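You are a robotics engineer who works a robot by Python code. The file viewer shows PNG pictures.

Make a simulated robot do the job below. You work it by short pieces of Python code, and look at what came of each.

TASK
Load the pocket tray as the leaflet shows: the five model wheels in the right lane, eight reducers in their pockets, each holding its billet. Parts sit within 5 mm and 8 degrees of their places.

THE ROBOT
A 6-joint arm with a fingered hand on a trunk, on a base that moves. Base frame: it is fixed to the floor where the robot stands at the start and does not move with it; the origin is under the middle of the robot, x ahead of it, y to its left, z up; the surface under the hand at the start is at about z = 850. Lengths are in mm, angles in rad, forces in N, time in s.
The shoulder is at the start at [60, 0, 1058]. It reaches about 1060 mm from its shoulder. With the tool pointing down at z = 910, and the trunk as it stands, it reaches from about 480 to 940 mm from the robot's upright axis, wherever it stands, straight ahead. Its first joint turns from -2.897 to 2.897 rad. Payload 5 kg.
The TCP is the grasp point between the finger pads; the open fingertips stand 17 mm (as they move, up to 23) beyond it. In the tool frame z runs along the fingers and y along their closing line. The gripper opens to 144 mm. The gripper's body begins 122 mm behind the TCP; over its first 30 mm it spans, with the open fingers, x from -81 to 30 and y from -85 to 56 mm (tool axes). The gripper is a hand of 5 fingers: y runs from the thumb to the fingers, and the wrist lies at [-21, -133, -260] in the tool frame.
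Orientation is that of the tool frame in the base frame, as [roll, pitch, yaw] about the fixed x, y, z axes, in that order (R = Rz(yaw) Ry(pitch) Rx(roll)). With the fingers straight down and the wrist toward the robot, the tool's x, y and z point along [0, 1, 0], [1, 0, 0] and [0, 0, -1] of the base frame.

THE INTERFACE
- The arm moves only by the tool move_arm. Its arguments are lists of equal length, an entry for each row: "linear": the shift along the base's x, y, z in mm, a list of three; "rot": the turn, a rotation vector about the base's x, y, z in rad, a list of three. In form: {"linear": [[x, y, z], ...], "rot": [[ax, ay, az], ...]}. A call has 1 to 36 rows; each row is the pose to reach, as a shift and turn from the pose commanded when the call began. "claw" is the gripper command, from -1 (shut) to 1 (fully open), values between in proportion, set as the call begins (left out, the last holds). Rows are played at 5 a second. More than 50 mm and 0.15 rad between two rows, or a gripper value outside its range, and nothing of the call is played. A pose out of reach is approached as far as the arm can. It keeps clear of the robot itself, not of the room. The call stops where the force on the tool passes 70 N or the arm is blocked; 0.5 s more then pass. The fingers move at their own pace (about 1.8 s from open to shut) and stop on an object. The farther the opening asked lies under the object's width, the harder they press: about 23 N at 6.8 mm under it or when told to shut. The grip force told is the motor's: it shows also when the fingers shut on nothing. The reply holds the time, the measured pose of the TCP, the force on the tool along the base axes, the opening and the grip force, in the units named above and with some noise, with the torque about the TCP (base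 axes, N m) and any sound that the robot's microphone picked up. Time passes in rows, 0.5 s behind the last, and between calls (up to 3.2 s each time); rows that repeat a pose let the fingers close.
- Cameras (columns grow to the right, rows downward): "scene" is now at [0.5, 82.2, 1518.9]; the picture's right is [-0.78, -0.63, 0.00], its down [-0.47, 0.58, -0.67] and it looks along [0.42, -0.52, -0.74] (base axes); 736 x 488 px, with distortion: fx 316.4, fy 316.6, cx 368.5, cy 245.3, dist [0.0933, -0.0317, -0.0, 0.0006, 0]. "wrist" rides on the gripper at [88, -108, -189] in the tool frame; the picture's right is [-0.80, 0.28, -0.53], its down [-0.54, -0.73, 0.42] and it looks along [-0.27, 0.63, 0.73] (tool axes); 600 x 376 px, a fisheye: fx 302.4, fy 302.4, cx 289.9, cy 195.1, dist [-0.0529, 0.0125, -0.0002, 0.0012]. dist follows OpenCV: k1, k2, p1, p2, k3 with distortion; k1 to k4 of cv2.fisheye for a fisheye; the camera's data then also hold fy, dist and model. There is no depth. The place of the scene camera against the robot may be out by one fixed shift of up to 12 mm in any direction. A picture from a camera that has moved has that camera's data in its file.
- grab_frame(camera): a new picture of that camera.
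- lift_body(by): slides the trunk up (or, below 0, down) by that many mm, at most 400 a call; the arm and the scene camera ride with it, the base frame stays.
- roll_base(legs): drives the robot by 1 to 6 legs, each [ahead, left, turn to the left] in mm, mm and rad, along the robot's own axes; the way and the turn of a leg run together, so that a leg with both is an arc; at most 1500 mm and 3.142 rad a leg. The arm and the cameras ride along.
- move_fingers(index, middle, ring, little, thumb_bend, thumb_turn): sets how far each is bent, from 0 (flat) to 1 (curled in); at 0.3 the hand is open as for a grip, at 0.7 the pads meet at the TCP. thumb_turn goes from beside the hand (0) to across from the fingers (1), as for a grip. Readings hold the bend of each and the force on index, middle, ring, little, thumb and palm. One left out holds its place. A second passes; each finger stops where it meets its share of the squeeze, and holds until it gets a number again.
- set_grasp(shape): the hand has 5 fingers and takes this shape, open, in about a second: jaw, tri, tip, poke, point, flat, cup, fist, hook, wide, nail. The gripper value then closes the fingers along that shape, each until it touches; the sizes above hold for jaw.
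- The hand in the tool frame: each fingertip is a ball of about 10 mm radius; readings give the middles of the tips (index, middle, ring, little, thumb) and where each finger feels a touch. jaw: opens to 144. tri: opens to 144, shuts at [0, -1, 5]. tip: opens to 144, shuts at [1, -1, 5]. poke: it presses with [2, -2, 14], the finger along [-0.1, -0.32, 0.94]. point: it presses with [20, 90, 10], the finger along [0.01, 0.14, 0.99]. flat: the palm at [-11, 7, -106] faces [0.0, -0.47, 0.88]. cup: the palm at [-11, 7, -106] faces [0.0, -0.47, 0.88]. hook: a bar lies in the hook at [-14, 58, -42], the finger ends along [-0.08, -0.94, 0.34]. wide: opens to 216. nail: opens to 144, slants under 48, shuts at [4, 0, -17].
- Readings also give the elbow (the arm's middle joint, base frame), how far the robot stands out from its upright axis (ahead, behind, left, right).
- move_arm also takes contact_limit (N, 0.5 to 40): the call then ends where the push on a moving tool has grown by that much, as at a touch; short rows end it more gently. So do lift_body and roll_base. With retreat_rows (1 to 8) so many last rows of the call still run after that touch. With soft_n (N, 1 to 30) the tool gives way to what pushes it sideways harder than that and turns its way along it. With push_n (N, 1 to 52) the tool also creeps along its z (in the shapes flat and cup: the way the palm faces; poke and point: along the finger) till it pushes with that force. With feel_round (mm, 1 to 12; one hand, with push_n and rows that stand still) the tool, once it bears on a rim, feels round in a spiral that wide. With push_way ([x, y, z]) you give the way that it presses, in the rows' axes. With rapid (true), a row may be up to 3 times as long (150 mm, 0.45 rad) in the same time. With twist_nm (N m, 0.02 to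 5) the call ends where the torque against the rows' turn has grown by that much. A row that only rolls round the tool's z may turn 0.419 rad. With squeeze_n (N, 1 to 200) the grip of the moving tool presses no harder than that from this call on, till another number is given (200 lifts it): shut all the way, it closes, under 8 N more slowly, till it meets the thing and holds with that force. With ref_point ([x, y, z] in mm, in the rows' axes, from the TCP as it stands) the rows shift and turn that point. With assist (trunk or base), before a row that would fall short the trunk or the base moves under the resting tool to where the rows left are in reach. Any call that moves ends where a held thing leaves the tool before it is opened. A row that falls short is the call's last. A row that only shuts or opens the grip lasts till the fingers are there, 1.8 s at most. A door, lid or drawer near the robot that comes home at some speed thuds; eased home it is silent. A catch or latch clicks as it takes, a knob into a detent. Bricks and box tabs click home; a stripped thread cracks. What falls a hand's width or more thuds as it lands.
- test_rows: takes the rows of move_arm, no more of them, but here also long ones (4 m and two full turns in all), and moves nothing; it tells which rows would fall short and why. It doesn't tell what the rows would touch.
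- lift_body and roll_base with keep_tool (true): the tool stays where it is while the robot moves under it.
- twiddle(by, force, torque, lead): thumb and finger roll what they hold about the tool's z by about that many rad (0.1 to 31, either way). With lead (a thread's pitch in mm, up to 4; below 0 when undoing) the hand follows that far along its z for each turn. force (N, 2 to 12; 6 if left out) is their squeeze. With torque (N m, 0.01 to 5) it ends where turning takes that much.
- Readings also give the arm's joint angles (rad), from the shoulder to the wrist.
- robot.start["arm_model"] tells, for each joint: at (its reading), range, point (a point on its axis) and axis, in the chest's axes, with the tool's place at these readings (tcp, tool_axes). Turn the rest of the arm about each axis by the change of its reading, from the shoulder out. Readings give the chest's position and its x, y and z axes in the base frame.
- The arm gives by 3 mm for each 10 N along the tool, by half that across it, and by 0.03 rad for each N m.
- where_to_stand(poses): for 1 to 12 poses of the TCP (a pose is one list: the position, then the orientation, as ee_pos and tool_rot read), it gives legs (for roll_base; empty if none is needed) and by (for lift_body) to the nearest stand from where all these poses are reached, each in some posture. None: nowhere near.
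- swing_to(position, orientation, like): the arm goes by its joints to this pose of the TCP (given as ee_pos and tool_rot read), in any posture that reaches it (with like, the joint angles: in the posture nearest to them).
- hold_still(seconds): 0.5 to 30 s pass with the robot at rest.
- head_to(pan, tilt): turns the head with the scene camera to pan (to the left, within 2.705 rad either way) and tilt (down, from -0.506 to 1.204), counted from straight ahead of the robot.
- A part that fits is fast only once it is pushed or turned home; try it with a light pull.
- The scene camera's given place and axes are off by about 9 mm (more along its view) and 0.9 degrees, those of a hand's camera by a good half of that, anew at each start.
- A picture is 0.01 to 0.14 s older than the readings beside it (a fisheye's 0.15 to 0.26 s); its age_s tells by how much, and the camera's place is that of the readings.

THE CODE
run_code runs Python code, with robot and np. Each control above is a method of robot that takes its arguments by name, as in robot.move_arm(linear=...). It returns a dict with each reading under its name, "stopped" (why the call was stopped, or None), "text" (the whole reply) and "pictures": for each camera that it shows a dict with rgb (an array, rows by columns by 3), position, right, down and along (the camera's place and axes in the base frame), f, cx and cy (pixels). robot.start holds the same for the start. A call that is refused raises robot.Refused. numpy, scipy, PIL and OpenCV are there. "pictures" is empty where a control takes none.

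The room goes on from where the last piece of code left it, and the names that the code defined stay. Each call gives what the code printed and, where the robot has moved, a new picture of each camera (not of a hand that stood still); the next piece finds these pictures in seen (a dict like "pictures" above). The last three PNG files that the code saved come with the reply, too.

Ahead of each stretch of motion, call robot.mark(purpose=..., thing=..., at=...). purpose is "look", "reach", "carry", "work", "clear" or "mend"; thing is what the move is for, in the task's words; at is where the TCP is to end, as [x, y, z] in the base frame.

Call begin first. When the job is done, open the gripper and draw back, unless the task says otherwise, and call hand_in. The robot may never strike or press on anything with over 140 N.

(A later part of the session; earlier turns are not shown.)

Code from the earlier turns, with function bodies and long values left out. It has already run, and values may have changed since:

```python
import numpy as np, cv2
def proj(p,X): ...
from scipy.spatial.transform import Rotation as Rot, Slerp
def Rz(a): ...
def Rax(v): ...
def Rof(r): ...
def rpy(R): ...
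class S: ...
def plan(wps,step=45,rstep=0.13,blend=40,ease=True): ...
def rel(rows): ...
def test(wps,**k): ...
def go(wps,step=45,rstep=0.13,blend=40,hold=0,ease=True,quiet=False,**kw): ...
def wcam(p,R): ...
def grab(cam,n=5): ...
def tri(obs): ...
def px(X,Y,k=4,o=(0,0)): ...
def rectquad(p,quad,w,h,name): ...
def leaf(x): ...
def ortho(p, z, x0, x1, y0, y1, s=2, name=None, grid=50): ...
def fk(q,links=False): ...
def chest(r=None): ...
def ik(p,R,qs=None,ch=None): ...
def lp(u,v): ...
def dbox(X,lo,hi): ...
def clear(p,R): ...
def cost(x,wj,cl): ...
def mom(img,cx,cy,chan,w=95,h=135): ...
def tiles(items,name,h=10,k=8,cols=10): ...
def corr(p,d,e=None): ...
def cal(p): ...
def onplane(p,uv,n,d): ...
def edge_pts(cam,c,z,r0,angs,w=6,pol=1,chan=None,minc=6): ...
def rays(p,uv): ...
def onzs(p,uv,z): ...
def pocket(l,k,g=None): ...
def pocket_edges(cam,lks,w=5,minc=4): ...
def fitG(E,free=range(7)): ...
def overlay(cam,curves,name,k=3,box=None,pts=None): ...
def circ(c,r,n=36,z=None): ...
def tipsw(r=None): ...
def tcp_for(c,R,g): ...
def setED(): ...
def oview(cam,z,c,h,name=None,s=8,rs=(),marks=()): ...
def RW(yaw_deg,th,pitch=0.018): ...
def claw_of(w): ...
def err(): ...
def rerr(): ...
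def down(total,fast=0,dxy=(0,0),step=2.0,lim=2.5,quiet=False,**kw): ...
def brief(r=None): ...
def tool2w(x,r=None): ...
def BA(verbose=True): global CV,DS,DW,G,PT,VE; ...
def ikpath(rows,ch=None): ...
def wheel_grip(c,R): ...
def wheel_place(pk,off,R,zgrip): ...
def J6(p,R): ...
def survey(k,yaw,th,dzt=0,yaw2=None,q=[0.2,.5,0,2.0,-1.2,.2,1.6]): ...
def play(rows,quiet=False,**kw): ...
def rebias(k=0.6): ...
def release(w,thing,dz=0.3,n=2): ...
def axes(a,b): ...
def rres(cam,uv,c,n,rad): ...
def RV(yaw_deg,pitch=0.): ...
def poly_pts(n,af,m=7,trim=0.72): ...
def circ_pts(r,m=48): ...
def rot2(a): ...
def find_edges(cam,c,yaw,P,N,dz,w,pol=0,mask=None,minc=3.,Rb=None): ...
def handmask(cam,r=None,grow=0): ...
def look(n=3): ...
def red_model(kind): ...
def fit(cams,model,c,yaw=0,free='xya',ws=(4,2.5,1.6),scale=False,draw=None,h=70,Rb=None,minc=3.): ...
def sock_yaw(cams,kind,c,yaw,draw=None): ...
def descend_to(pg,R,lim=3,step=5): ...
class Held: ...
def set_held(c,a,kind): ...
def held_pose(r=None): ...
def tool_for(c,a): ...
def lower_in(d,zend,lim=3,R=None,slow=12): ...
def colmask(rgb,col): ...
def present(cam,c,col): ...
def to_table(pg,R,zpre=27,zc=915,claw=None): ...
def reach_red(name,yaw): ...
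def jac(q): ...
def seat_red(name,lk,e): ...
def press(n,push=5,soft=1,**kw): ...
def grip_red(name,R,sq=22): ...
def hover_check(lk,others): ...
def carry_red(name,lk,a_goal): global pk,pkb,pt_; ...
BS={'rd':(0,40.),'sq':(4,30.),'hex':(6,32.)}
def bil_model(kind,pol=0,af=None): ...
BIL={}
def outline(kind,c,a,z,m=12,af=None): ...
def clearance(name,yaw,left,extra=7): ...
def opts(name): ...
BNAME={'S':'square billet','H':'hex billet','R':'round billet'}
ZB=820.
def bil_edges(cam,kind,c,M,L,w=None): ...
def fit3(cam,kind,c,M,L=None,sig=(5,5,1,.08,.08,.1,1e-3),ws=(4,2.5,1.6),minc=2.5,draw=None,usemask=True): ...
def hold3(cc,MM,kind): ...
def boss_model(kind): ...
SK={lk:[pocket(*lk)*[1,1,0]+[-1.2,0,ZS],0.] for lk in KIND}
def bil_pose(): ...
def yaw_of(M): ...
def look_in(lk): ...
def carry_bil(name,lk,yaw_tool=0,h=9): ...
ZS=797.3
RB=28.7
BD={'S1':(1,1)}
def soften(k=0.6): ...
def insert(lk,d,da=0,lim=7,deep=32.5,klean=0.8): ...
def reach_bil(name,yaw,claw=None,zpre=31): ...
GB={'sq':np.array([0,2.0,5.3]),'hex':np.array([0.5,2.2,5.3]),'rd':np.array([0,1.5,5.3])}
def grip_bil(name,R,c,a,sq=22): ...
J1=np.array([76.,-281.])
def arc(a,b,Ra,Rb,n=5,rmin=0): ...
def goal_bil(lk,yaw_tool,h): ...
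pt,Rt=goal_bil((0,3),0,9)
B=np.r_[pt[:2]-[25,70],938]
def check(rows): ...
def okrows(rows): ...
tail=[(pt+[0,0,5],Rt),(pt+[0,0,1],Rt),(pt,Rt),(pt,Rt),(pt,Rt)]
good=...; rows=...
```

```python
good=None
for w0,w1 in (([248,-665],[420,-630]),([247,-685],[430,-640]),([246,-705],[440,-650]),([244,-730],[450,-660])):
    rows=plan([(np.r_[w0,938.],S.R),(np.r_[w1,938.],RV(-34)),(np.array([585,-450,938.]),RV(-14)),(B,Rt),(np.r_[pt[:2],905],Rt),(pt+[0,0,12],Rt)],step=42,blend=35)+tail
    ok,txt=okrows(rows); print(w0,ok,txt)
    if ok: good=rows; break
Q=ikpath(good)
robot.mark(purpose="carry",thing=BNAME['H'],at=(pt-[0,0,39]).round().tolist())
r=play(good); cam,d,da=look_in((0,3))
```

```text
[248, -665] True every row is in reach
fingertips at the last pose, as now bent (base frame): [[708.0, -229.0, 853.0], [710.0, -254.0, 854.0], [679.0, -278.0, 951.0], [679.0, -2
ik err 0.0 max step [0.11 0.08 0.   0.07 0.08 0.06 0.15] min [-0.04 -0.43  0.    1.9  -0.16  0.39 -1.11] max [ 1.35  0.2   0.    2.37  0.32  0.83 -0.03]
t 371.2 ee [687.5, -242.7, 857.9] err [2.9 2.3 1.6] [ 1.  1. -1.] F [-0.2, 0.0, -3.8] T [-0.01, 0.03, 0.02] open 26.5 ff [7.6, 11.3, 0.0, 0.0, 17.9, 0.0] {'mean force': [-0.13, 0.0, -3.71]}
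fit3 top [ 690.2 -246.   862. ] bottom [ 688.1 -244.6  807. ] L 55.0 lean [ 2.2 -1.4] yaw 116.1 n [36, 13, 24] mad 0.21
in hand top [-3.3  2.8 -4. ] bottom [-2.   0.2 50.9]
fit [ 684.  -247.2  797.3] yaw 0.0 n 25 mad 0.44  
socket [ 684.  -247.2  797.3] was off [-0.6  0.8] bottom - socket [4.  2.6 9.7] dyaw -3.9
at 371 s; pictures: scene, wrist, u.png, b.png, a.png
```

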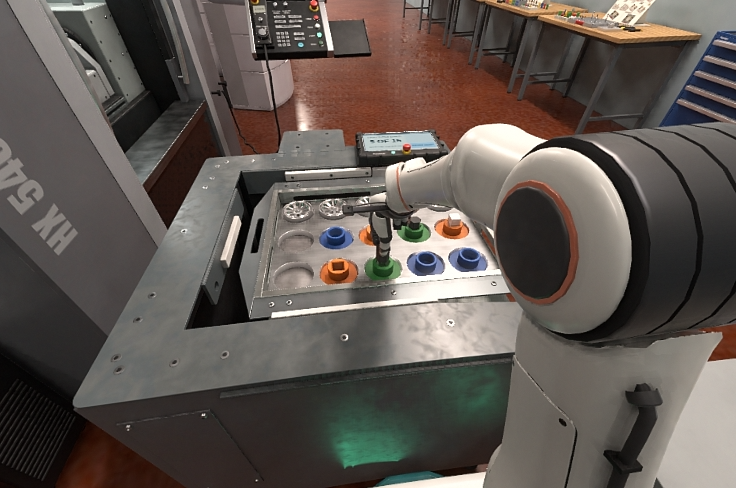

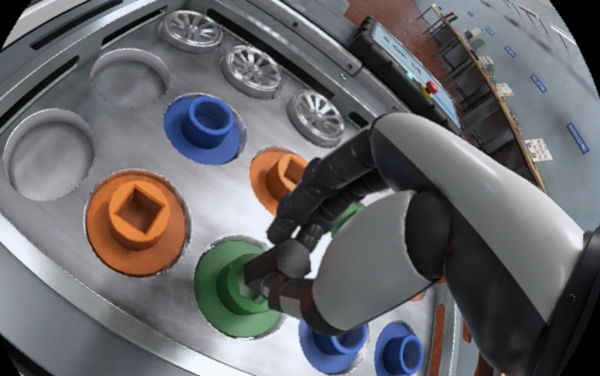

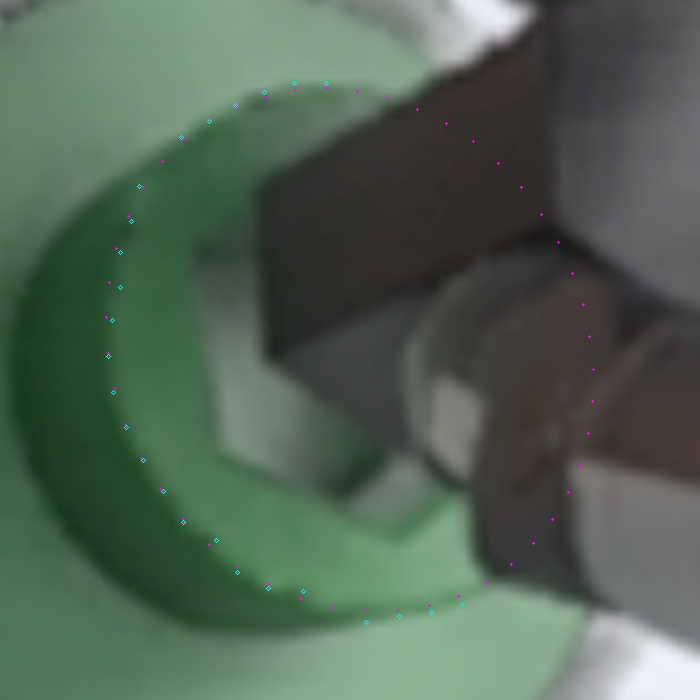

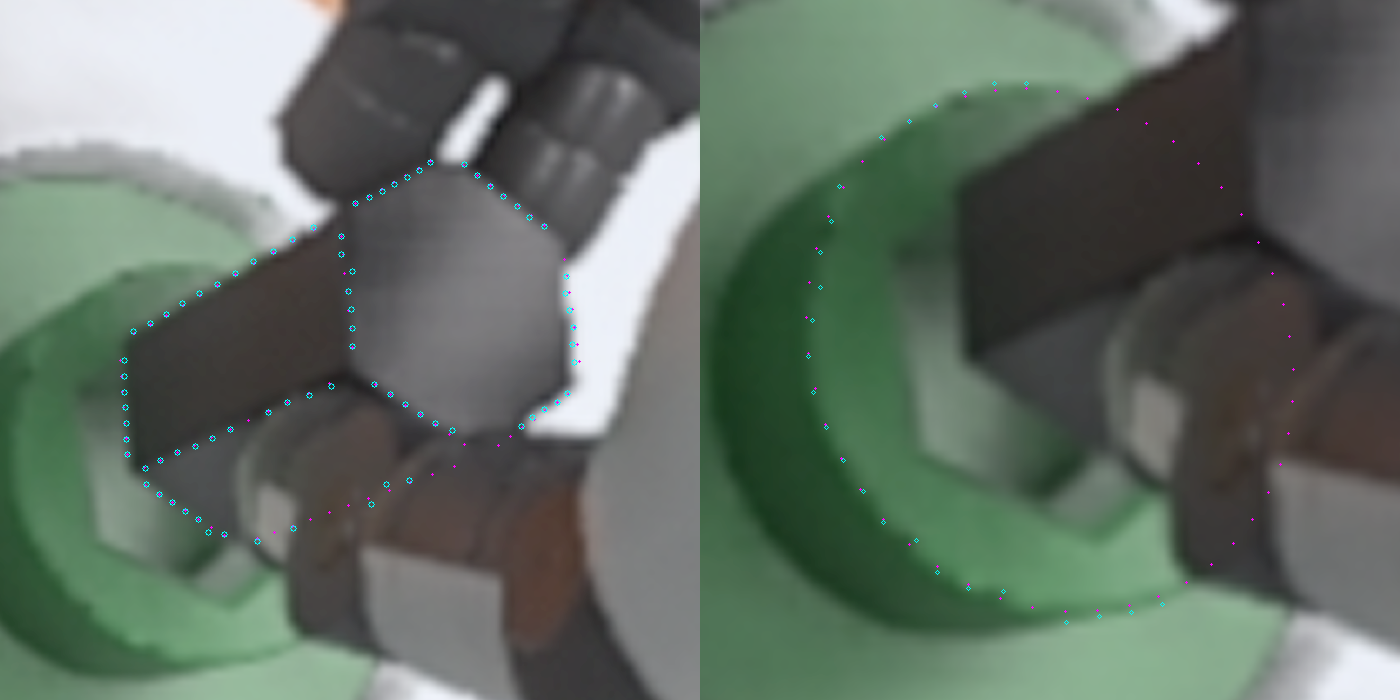

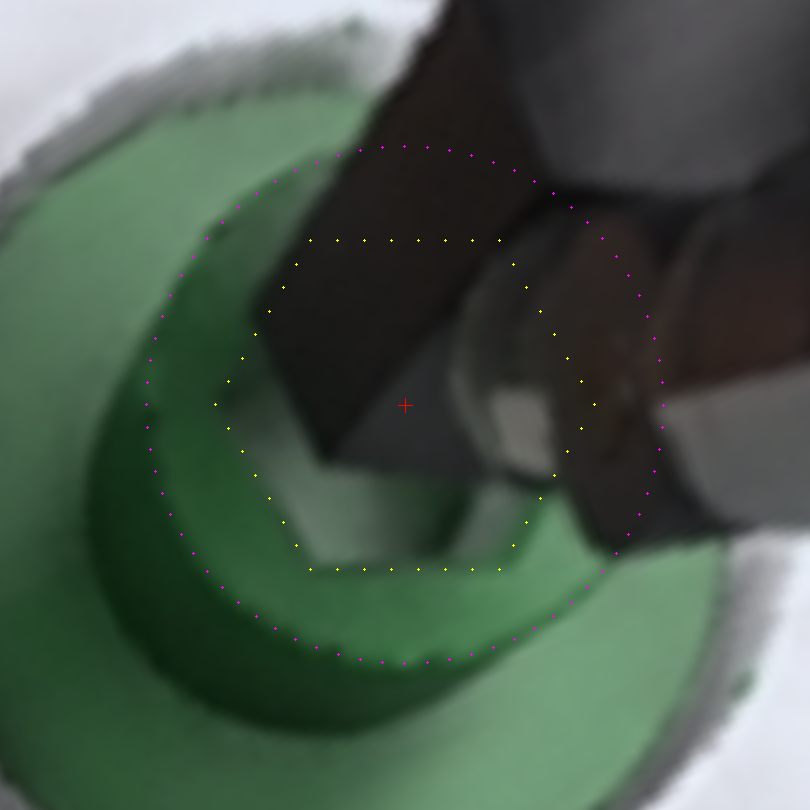

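```python
r,dep=insert((0,3),[-3.4,-2.6],np.radians(-4.4))
print(dep)
cam=look(3); oview(cam,ZS,SK[(0,3)][0],60,'a.png',s=8,rs=(RB,))
```

```text
t 374.0 ee [681.6, -244.3, 818.3] err [2.3 2.5 5.6] [-1. -6.  0.] F [-0.1, 0.3, 2.6] T [0.05, 0.03, 0.03] open 26.3 ff [9.2, 11.9, 0.0, 0.0, 19.2, 0.0] {}
foot - socket [  0.3   0.1 -29.8]
29.775888988405768
at 374 s; pictures: scene, wrist, a.png
```

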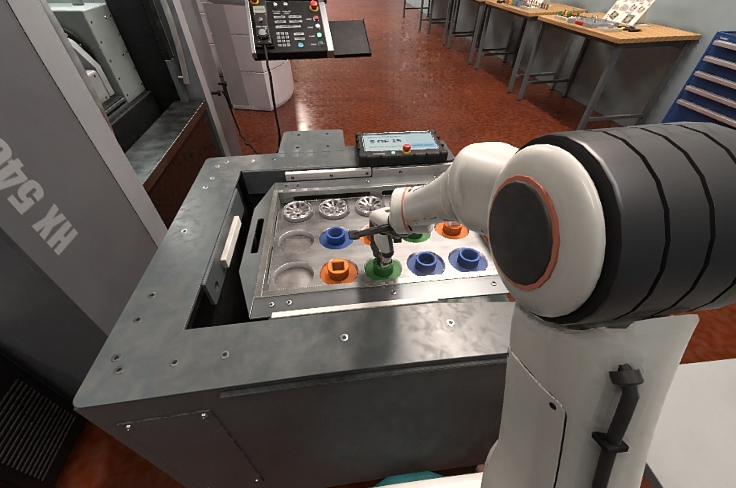

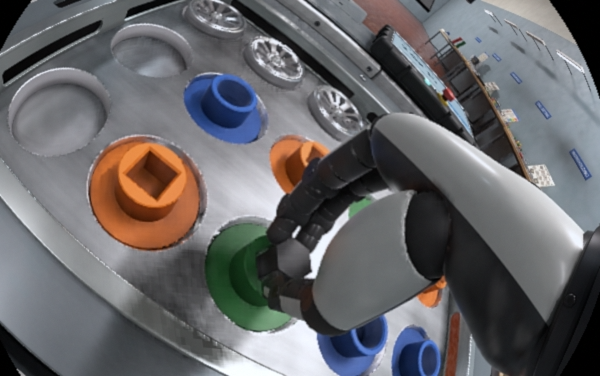

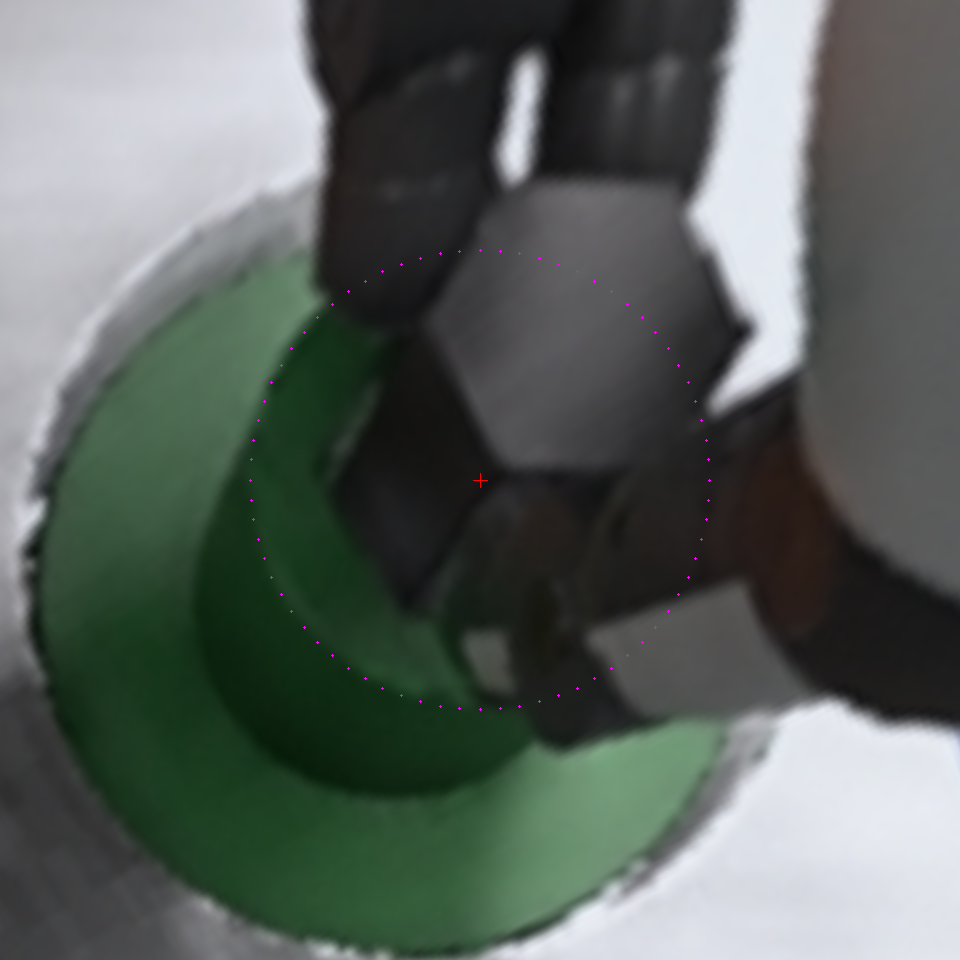

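```python
def bulged(make,A,B):
    for bl in (0,40,80,120,160):
        m=(A+B)/2; u=m[:2]-J1; dd=(B-A)[:2]/np.linalg.norm((B-A)[:2]); n=u-dd*(u@dd); n/=np.linalg.norm(n)
        mids=[] if bl==0 else [(A+(B-A)*f+np.r_[n*bl*4*f*(1-f),0],f) for f in (.25,.5,.75)]
        rows=make(mids); Q=ikpath(rows)
        if Q[:,1].min()>-0.36 and np.abs(Q[:,5]).min()>0.12 and okrows(rows)[0]: print('bulge',bl,len(rows)); return rows
    raise RuntimeError('no path')
def mixR(Ra,Rb,f): return Slerp([0,1],Rot.from_matrix([Ra,Rb]))(f).as_matrix()
def to_table(pg,R,zpre=27,zc=915,claw=None):
    up=np.r_[S.p[:2],zc-15]; E=np.r_[pg[:2],zc]; A=up+(E-up)*0.12+[0,0,10]; B=E+(up-E)*0.10
    def make(mids):
        wps=[(np.r_[S.p[:2],S.p[2]+45],S.R),(A,S.R)]+[(m,mixR(S.R,R,f)) for m,f in mids]+[(B,R),(pg+[0,0,zpre+38],R),(pg+[0,0,zpre+7],R)]
        return plan(wps,step=44,blend=50)+[(pg+[0,0,zpre+3],R),(pg+[0,0,zpre+1],R),(pg+[0,0,zpre],R),(pg+[0,0,zpre],R)]
    return play(bulged(make,A,B),**({} if claw is None else {'claw':claw}))
def carry_bil(name,lk,yaw_tool=0,h=9):
    pt,Rt=goal_bil(lk,yaw_tool,h)
    robot.mark(purpose="carry",thing=BNAME[name[0]],at=(pt-[0,0,h+30]).round().tolist())
    p0=S.p.copy(); d=pt[:2]-p0[:2]; d/=np.linalg.norm(d); A=np.r_[p0[:2]+d*70,938]; B=np.r_[pt[:2]-d*80,938]
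    def make(mids):
        rows=plan([(p0+[0,0,85],S.R),(A,S.R)]+[(m,mixR(S.R,Rt,f)) for m,f in mids]+[(B,Rt),(np.r_[pt[:2],905],Rt),(pt+[0,0,12],Rt)],step=44,blend=35)
        return [(p0+[0,0,4],S.R)]+rows+[(pt+[0,0,5],Rt),(pt+[0,0,1],Rt),(pt,Rt),(pt,Rt)]
    r=play(bulged(make,A,B)); assert r['opening']>BS[Held.kind][1]-10
    return look_in(lk)
BD['H2']=(0,3)
release(55,BNAME['H'],dz=4,n=1)
S.p=S.p+[2.6,2.0,1.0]
Rp,cc,aa=reach_bil('R1',-22)
```

```text
t 374.7 ee [681.0, -243.4, 819.0] err [1.7 3.4 2.3] [-1. -6.  0.] F [-0.1, 0.7, 0.7] T [0.02, 0.0, 0.05] open 28.9 ff [1.3, 0.6, 0.0, 0.0, 0.6, 0.0] {}
ik err 0.0 max step [0.14 0.1  0.   0.11 0.07 0.08 0.14] min [-0.02 -0.4   0.    1.57  0.02  0.28 -2.25] max [ 1.91  0.47  0.    2.39  0.46  1.43 -0.22]
ik err 0.0 max step [0.12 0.1  0.   0.1  0.07 0.08 0.15] min [-0.02 -0.29  0.    1.57  0.02  0.28 -2.25] max [ 1.91  0.47  0.    2.3   0.48  1.43 -0.22]
bulge 40 29
t 381.9 ee [12.4, -852.4, 850.6] err [-0.8  1.   2.3] [-0. -3.  0.] F [0.1, 0.2, 0.5] T [0.02, -0.02, -0.02] open 56.9 ff [0.0, 0.0, 0.0, 0.0, 0.0, 0.0] {}
fit [  15.8 -853.7  820. ] yaw 0.0 n 28 mad 0.2  
fit3 top [  15.8 -854.   819.6] bottom [  15.8 -854.   765.2] L 54.4 lean [-0.  0.] yaw -0.0 n [30, 15, 20] mad 0.19
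moved [ 1.3 -0.   0. ] -0.0
at 382 s; pictures: scene, wrist, a.png
```

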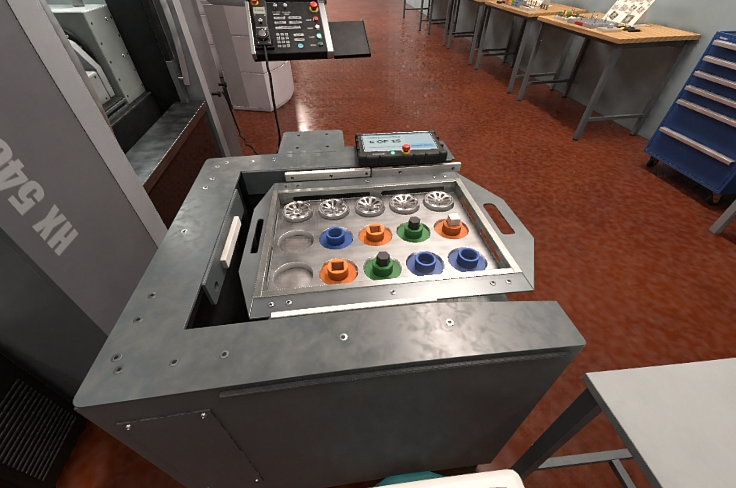

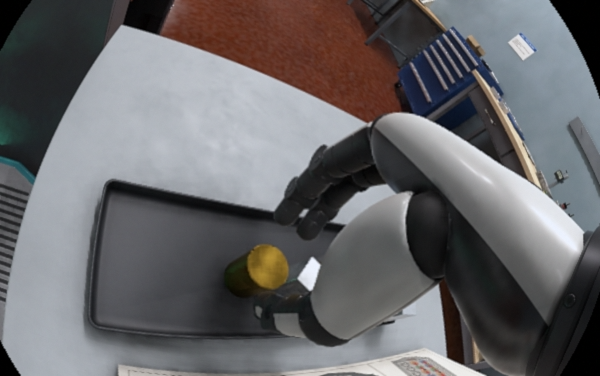

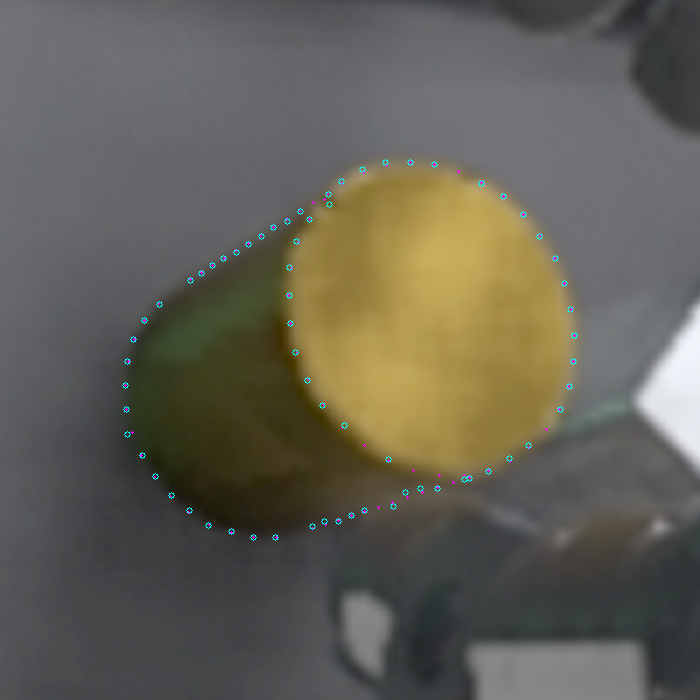

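```python
GD=9.
grip_bil('R1',Rp,cc+[-0.4,0,0],aa,sq=26)
soften()
cam,d,da=carry_bil('R1',(1,4),8)
```

```text
t 383.8 ee [13.8, -852.5, 817.9] err [-0.3  0.9  2.1] [-2. -4.  3.] F [-0.3, 0.2, -0.5] T [0.01, -0.01, 0.04] open 56.9 ff [0.0, 0.1, 0.1, 0.0, 0.0, 0.1] {}
t 385.4 ee [13.7, -852.5, 817.9] err [-0.4  0.9  2.1] [-2. -5. -2.] F [-2.8, -0.2, 0.0] T [0.0, -0.03, -0.02] open 34.9 ff [9.5, 9.0, 0.0, 0.0, 18.9, 0.1] {'mean force': [-0.84, -0.11, 0.16]}
[[9.9, 19.1, 5.2], [-9.4, 19.0, 5.0], None, None, [0.4, -18.0, 2.9]]
fit3 top [  16.6 -853.3  819.6] bottom [  16.5 -853.8  764.6] L 55.0 lean [0.1 0.6] yaw -0.0 n [28, 14, 19] mad 0.16
in hand top [ 0.4  3.  -1.7] bottom [-0.2  2.8 53.3]
ik err 0.0 max step [0.14 0.11 0.   0.13 0.06 0.08 0.15] min [-0.19 -0.39  0.    1.3  -0.22  0.61 -2.26] max [ 1.91  0.62  0.    2.33  0.39  1.46 -0.08]
ik err 0.0 max step [0.12 0.1  0.   0.12 0.06 0.08 0.13] min [-0.19 -0.27  0.    1.3  -0.22  0.63 -2.26] max [ 1.91  0.62  0.    2.24  0.41  1.46 -0.08]
bulge 40 35
t 393.2 ee [825.5, -125.5, 860.7] err [-0.7 -0.9  1.1] [-1. -5. -4.] F [0.1, -0.4, -6.4] T [0.03, -0.01, -0.01] open 33.5 ff [10.1, 9.0, 0.0, 0.0, 17.7, 0.1] {}
fit3 top [ 831.4 -125.7  861.2] bottom [ 829.9 -125.5  806.3] L 55.0 lean [ 1.6 -0.2] yaw 29.9 n [29, 12, 15] mad 0.22
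in hand top [-0.9  5.8 -0.5] bottom [-0.8  3.8 54.5]
fit [ 829.7 -121.4  797.3] yaw 0.0 n 24 mad 0.11  
socket [ 829.7 -121.4  797.3] was off [0.7 2.3] bottom - socket [ 0.1 -4.1  9. ] dyaw 29.9
at 393 s; pictures: scene, wrist, u.png, b.png, a.png
```

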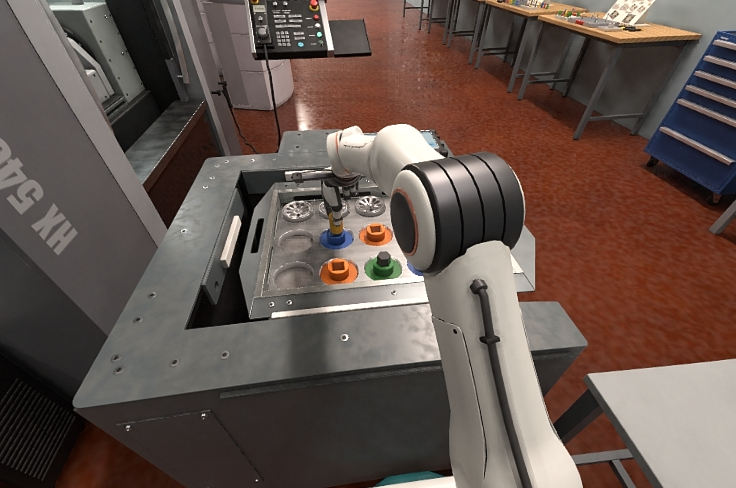

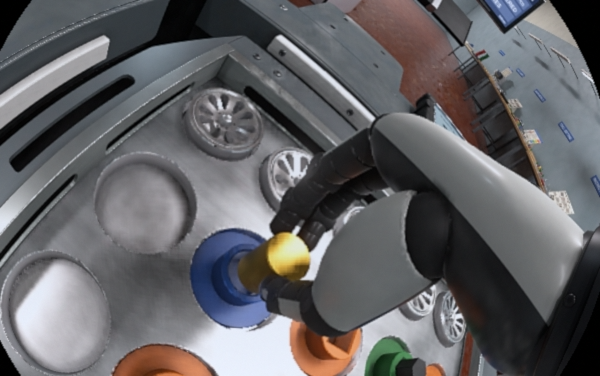

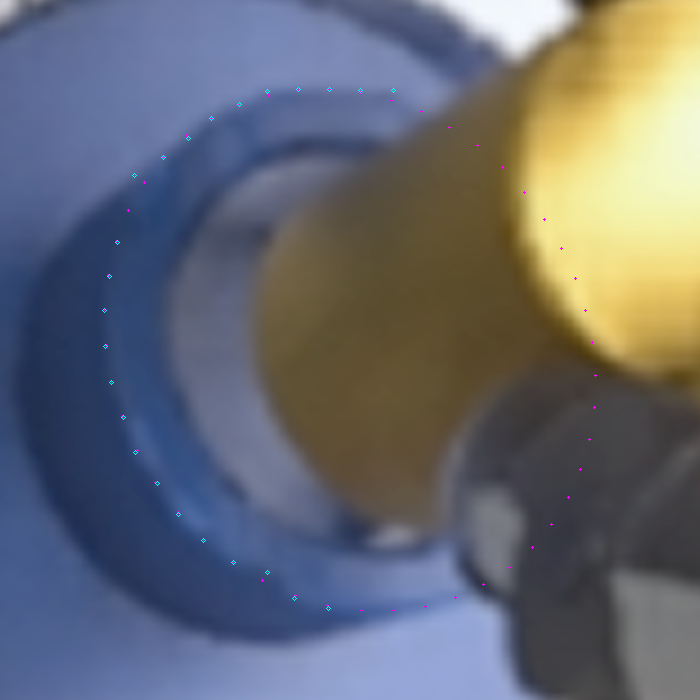

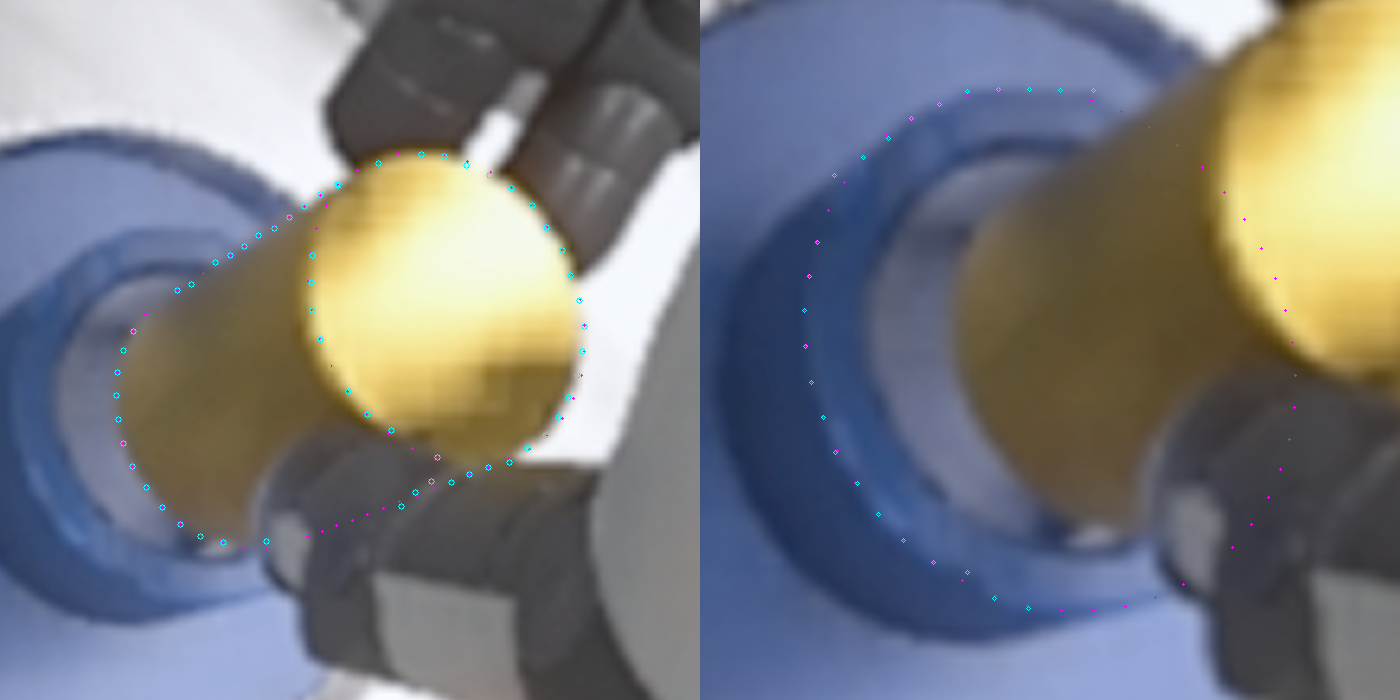

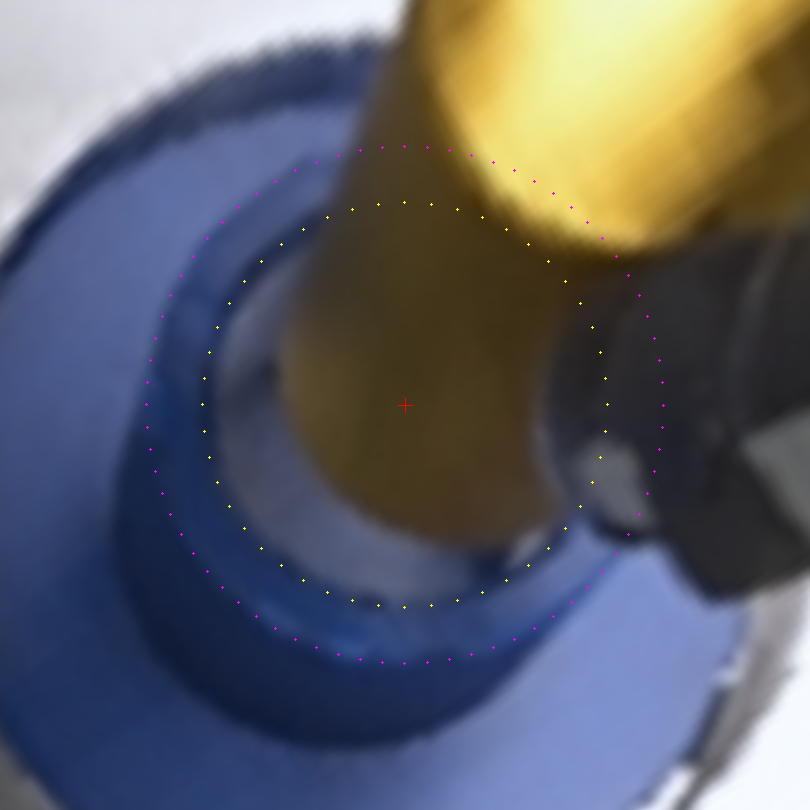

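```python
r,dep=insert((1,4),[0.2,3.7],0,lim=9)
print(dep)
cam=look(3); oview(cam,ZS,SK[(1,4)][0],60,'a.png',s=8,rs=(RB,))
```

```text
t 395.9 ee [826.3, -120.2, 820.1] err [1.1 0.5 4.1] [-2.  1. -2.] F [-0.9, -3.0, 0.2] T [-0.03, 0.03, -0.04] open 33.2 ff [10.0, 10.2, 0.0, 0.0, 19.2, 0.1] {}
foot - socket [  1.8   1.1 -31.6]
31.569579924584218
at 396 s; pictures: scene, wrist, a.png
```

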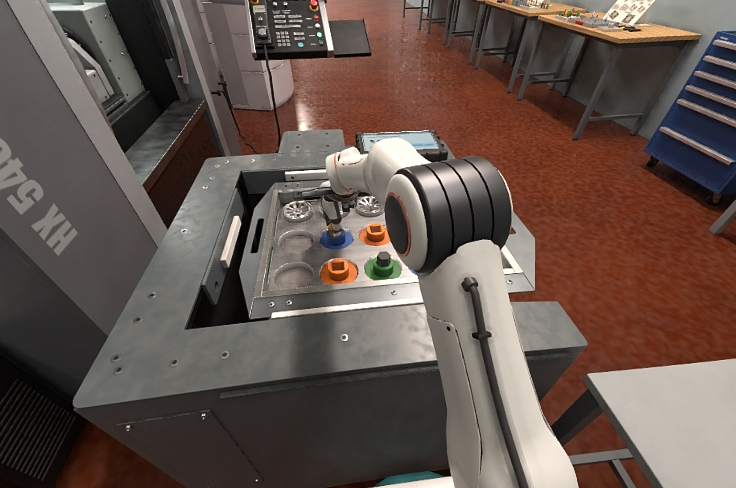

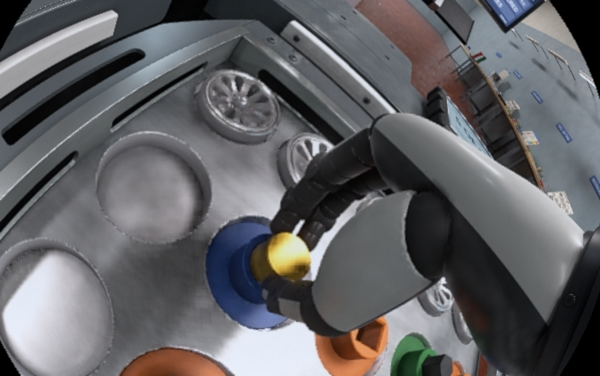

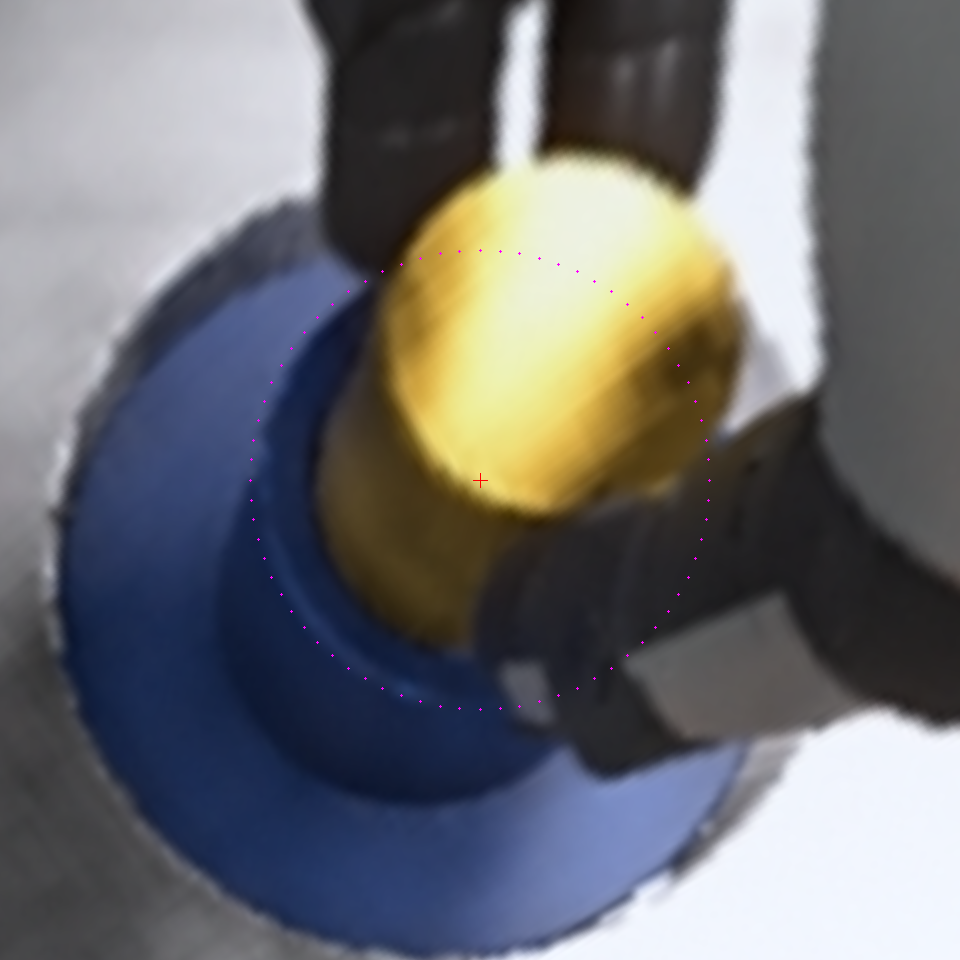

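```python
BD['R1']=(1,4)
release(55,BNAME['R'],dz=3,n=1)
S.p=S.p+[0,0,1.0]; GB['rd']=np.array([0,2.5,5.3]); GD=10.
Rp,cc,aa=reach_bil('R3',-62)
```

```text
t 396.6 ee [826.5, -120.1, 820.5] err [1.3 0.6 1.5] [-0.  2. -4.] F [0.7, -0.3, -0.5] T [-0.07, 0.01, -0.02] open 35.6 ff [0.2, 0.9, 0.0, 0.1, 0.7, 0.1] {}
ik err 0.0 max step [0.11 0.11 0.   0.13 0.07 0.05 0.11] min [-0.2  -0.25  0.    1.28 -0.21  0.53 -1.24] max [ 1.74  0.66  0.    2.27  0.4   0.91 -0.03]
bulge 0 35
t 404.9 ee [43.1, -1020.1, 846.9] err [-0.8 -0.7  0.6] [ 1. -1.  2.] F [-0.2, -0.6, -0.3] T [0.01, -0.01, 0.0] open 57.7 ff [0.0, 0.1, 0.0, 0.0, 0.0, 0.0] {}
fit [   46.3 -1021.8   820. ] yaw 0.0 n 30 mad 0.19  
fit3 top [   46.1 -1021.4   820.7] bottom [   46.1 -1021.4   767.2] L 53.5 lean [0. 0.] yaw 0.0 n [34, 14, 14] mad 0.2
moved [1.1 0.2 0. ] 0.0
at 405 s; pictures: scene, wrist, a.png
```

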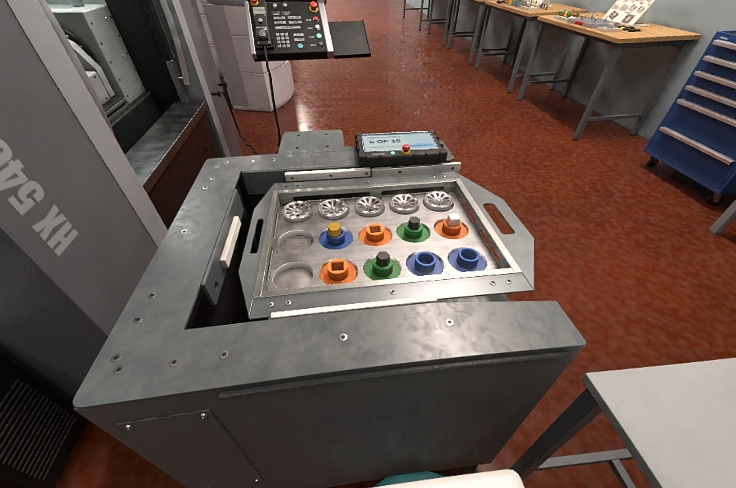

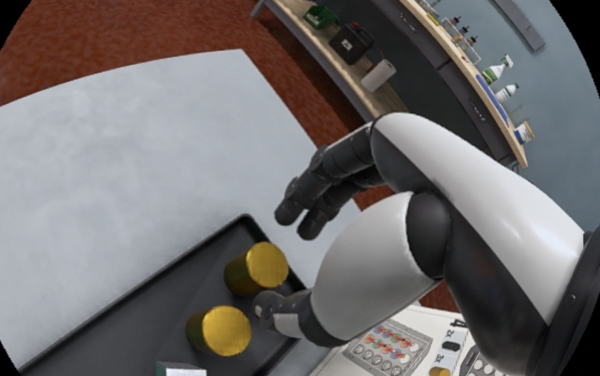

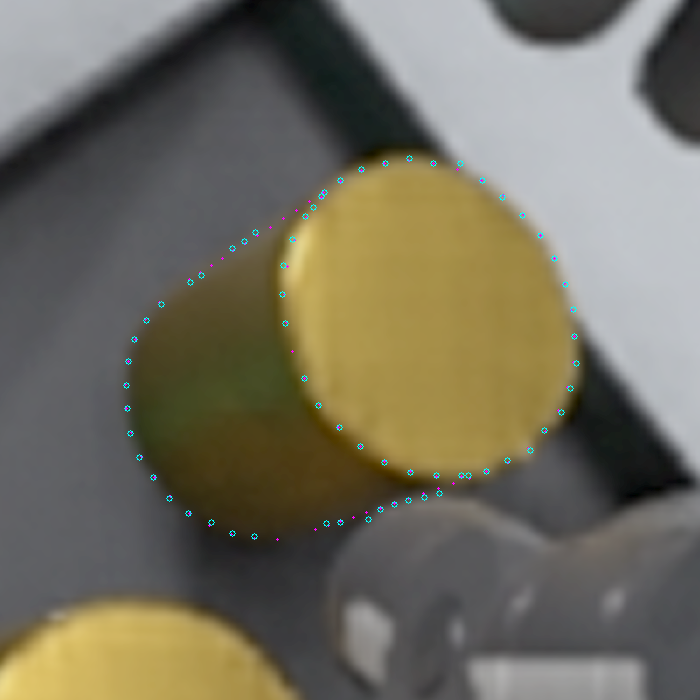

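```python
grip_bil('R3',Rp,cc+[-0.3,0,0],aa,sq=26)
soften()
Held.rel=Held.rel+[0,1.0,1.0]
cam,d,da=carry_bil('R3',(0,2),-8)
```

```text
touch in row 6 of 7
t 406.7 ee [42.7, -1020.9, 827.8] err [-2.  -1.7  0. ] [ 1. -1.  2.] F [0.3, -1.8, 0.2] T [0.03, -0.02, 0.0] open 56.5 ff [0.1, 0.0, 0.0, 0.1, 1.8, 0.0] {}
Traceback (most recent call last):
  File "code130", line 1, in <module>
    grip_bil('R3',Rp,cc+[-0.3,0,0],aa,sq=26)
    ~~~~~~~~^^^^^^^^^^^^^^^^^^^^^^^^^^^^^^^^
  File "code118", line 17, in grip_bil
    r=play(rows,contact_limit=3,**kw); assert not r['stopped']
                                              ^^^^^^^^^^^^^^^^
AssertionError
at 407 s; pictures: scene, wrist
```

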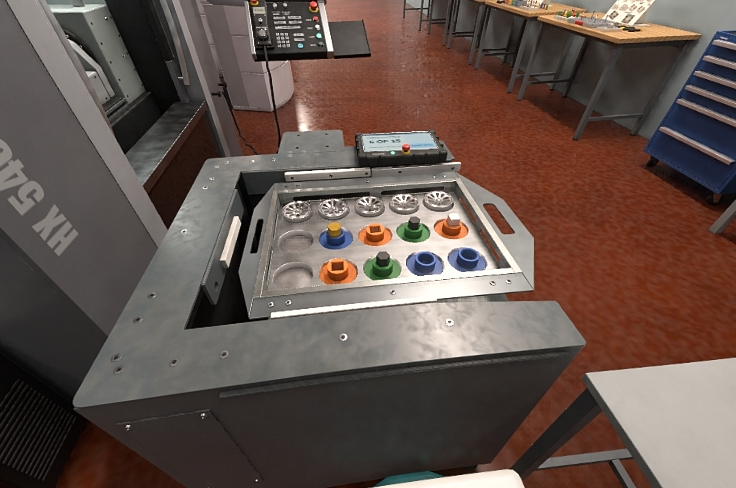

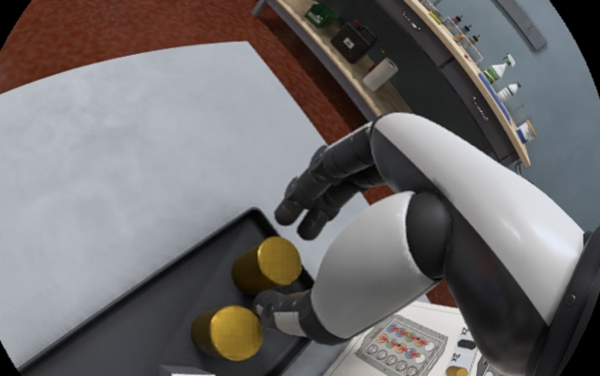

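```python
cam=look(3)
for k in ['R2','R3']:
    c3,M3,_=fit3(cam,'rd',BIL[k][1],np.eye(3),sig=(3,3,.7,.05,.05,1e-4,1e-3),minc=1.2,usemask=False,draw='a.png' if k=='R2' else None); BIL[k][1]=np.r_[c3[:2],ZB]
left=['R2','R3','S2','S3']
print([(y,clearance('R3',y,left)) for y in range(-125,-10,10)])
for y in (-25,-30,-35):
    c=BIL['R3'][1]; print(y,ik([c[0],c[1],816],RV(y)),ik([c[0],c[1],938],RV(y)))
print([(y,clearance('R2',y,['S2','S3'])) for y in range(-60,1,10)], clearance('S2',-38,['S3']))
```

```text
fit3 top [  23.1 -955.5  819.1] bottom [  23.2 -956.4  764.1] L 55.0 lean [-0.1  0.9] yaw 0.0 n [32, 11, 16] mad 0.19
fit3 top [   45.  -1021.2   819.2] bottom [   44.6 -1021.8   764.2] L 55.0 lean [0.4 0.6] yaw -0.0 n [32, 14, 10] mad 0.19
[(-125, (np.float64(2.6), 'S3')), (-115, (np.float64(8.4), 'S3')), (-105, (np.float64(9.0), 'R2')), (-95, (np.float64(2.5), 'R2')), (-85, (np.float64(-2.8), 'R2')), (-75, (np.float64(-5.5), 'R2')), (-65, (np.float64(-5.0), 'R2')), (-55, (np.float64(-1.3), 'R2')), (-45, (np.float64(4.3), 'R2')), (-35, (np.float64(11.2), 'R2')), (-25, (np.float64(18.6), 'R2')), (-15, (np.float64(13.2), 'S3'))]
-25 (array([ 1.79046753,  0.95339339,  0.        ,  0.87222145,  0.24662132,  1.46988764, -1.98551119]), np.float64(4.2591485010802247e-13)) (array([ 1.79037553,  0.94086912,  0.        ,  0.59706002,  0.0841307 ,  1.76928438, -1.93082407]), np.float64(7.409502991055253e-13))
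-30 (array([ 1.78884892,  0.90373393,  0.        ,  0.95951631,  0.29209328,  1.36577759, -1.90089992]), np.float64(1.0578538422784703e-12)) (array([ 1.78875598,  0.8665047 ,  0.        ,  0.7262915 ,  0.13383935,  1.64060475, -1.83481376]), np.float64(2.5227963721300463e-13))
-35 (array([ 1.78571139,  0.85917371,  0.        ,  1.03711593,  0.33168227,  1.26686021, -1.81527543]), np.float64(2.067620708059557e-13)) (array([ 1.78561618,  0.80653192,  0.        ,  0.82842704,  0.17127453,  1.52804186, -1.73912118]), np.float64(5.637899623615732e-13))
[(-60, (np.float64(-11.8), 'S2')), (-50, (np.float64(-4.6), 'S2')), (-40, (np.float64(2.8), 'S2')), (-30, (np.float64(9.4), 'S2')), (-20, (np.float64(15.7), 'S2')), (-10, (np.float64(21.7), 'S2')), (0, (np.float64(27.1), 'S2'))] (np.float64(92.7), 'S3')
at 407 s; pictures: a.png
```

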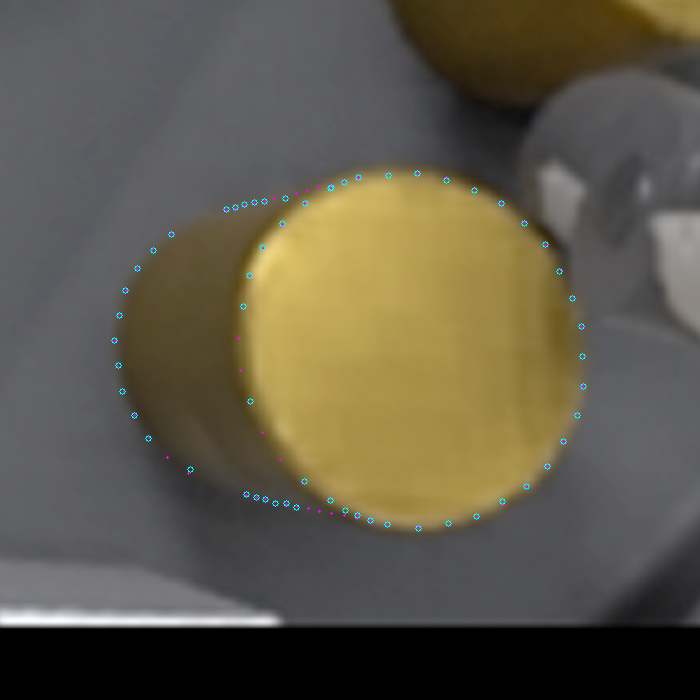

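```python
c=BIL['R3'][1]*0.5+cc*0.5; Rn=RV(-27)
robot.mark(purpose="mend",thing=BNAME['R'],at=tcp_for([c[0],c[1],ZB-GD],Rn,GB['rd']).round().tolist())
rows=[(tcp_for([c[0],c[1],z-5.3],RV(y),GB['rd']),RV(y)) for y,z in [(-59,831),(-51,832),(-43,832),(-35,831.5),(-29,830),(-27,828)]]
check(rows); r=play(rows)
def grip_bil(name,R,c,a,sq=22,fr=(.12,.28,.46,.64,.8,.92,1.)):
    kind=BIL[name][0]; w=BS[kind][1]; BIL[name]=[kind,c,a]
    pg=tcp_for([c[0],c[1],ZB-GD-0.5],R,GB[kind]); p0=S.p.copy(); H=p0[2]-pg[2]
    rows=[(np.r_[p0[:2]+(pg[:2]-p0[:2])*min(1,f*3),p0[2]-H*f],R) for f in fr]
    kw={} if abs(S.last['opening']-(w+15))<3.5 else {'claw':claw_of(w+15)}
    r=play(rows,contact_limit=3,**kw); assert not r['stopped']
    r=play([(S.p,S.R)]*3,claw=claw_of(w-16),squeeze_n=sq); print(r['touch']); assert w-9<r['opening']<w+4
    cam=look(3); cc,MM,_=fit3(cam,kind,c,Rz(a),sig=(4,4,.7,.06,.06,.1 if kind!='rd' else 1e-4,1e-3),draw='b.png',usemask=False,minc=1.5)
    hold3(cc,MM,kind)
robot.mark(purpose="reach",thing=BNAME['R'],at=tcp_for([c[0],c[1],ZB-GD],Rn,GB['rd']).round().tolist())
grip_bil('R3',Rn,c,0.,sq=26,fr=(.35,.7,1.))
soften(); Held.rel=Held.rel+[0,1.0,1.0]
cam,d,da=carry_bil('R3',(0,2),-5)
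```

```text
t 408.2 ee [44.6, -1018.7, 827.7] err [ 1.2  1.5 -0.3] [3. 3. 1.] F [-0.3, 0.1, -0.1] T [0.01, 0.0, 0.0] open 58.2 ff [0.1, 0.1, 0.1, 0.0, 0.1, 0.0] {}
t 409.2 ee [42.8, -1019.7, 812.7] err [-0.6  0.5 -2.1] [ 3.  0. -3.] F [-0.1, 1.3, -0.5] T [0.0, 0.0, -0.01] open 58.2 ff [0.0, 0.1, 0.0, 0.0, 0.0, 0.0] {}
t 410.9 ee [43.0, -1019.9, 813.0] err [-0.4  0.3 -1.8] [ 2. -0. -3.] F [0.9, -0.3, 0.1] T [-0.03, -0.03, -0.01] open 30.6 ff [9.8, 8.6, 0.0, 0.1, 18.1, 0.0] {'mean force': [0.25, 0.11, 0.05]}
[[9.0, 18.7, 5.5], [-8.3, 18.0, 5.0], None, None, [0.4, -18.9, 4.0]]
Traceback (most recent call last):
  File "code132", line 15, in <module>
    grip_bil('R3',Rn,c,0.,sq=26,fr=(.35,.7,1.))
    ~~~~~~~~^^^^^^^^^^^^^^^^^^^^^^^^^^^^^^^^^^^
  File "code132", line 11, in grip_bil
    r=play([(S.p,S.R)]*3,claw=claw_of(w-16),squeeze_n=sq); print(r['touch']); assert w-9<r['opening']<w+4
                                                                                     ^^^^^^^^^^^^^^^^^^^^
AssertionError
at 411 s; pictures: scene, wrist
```

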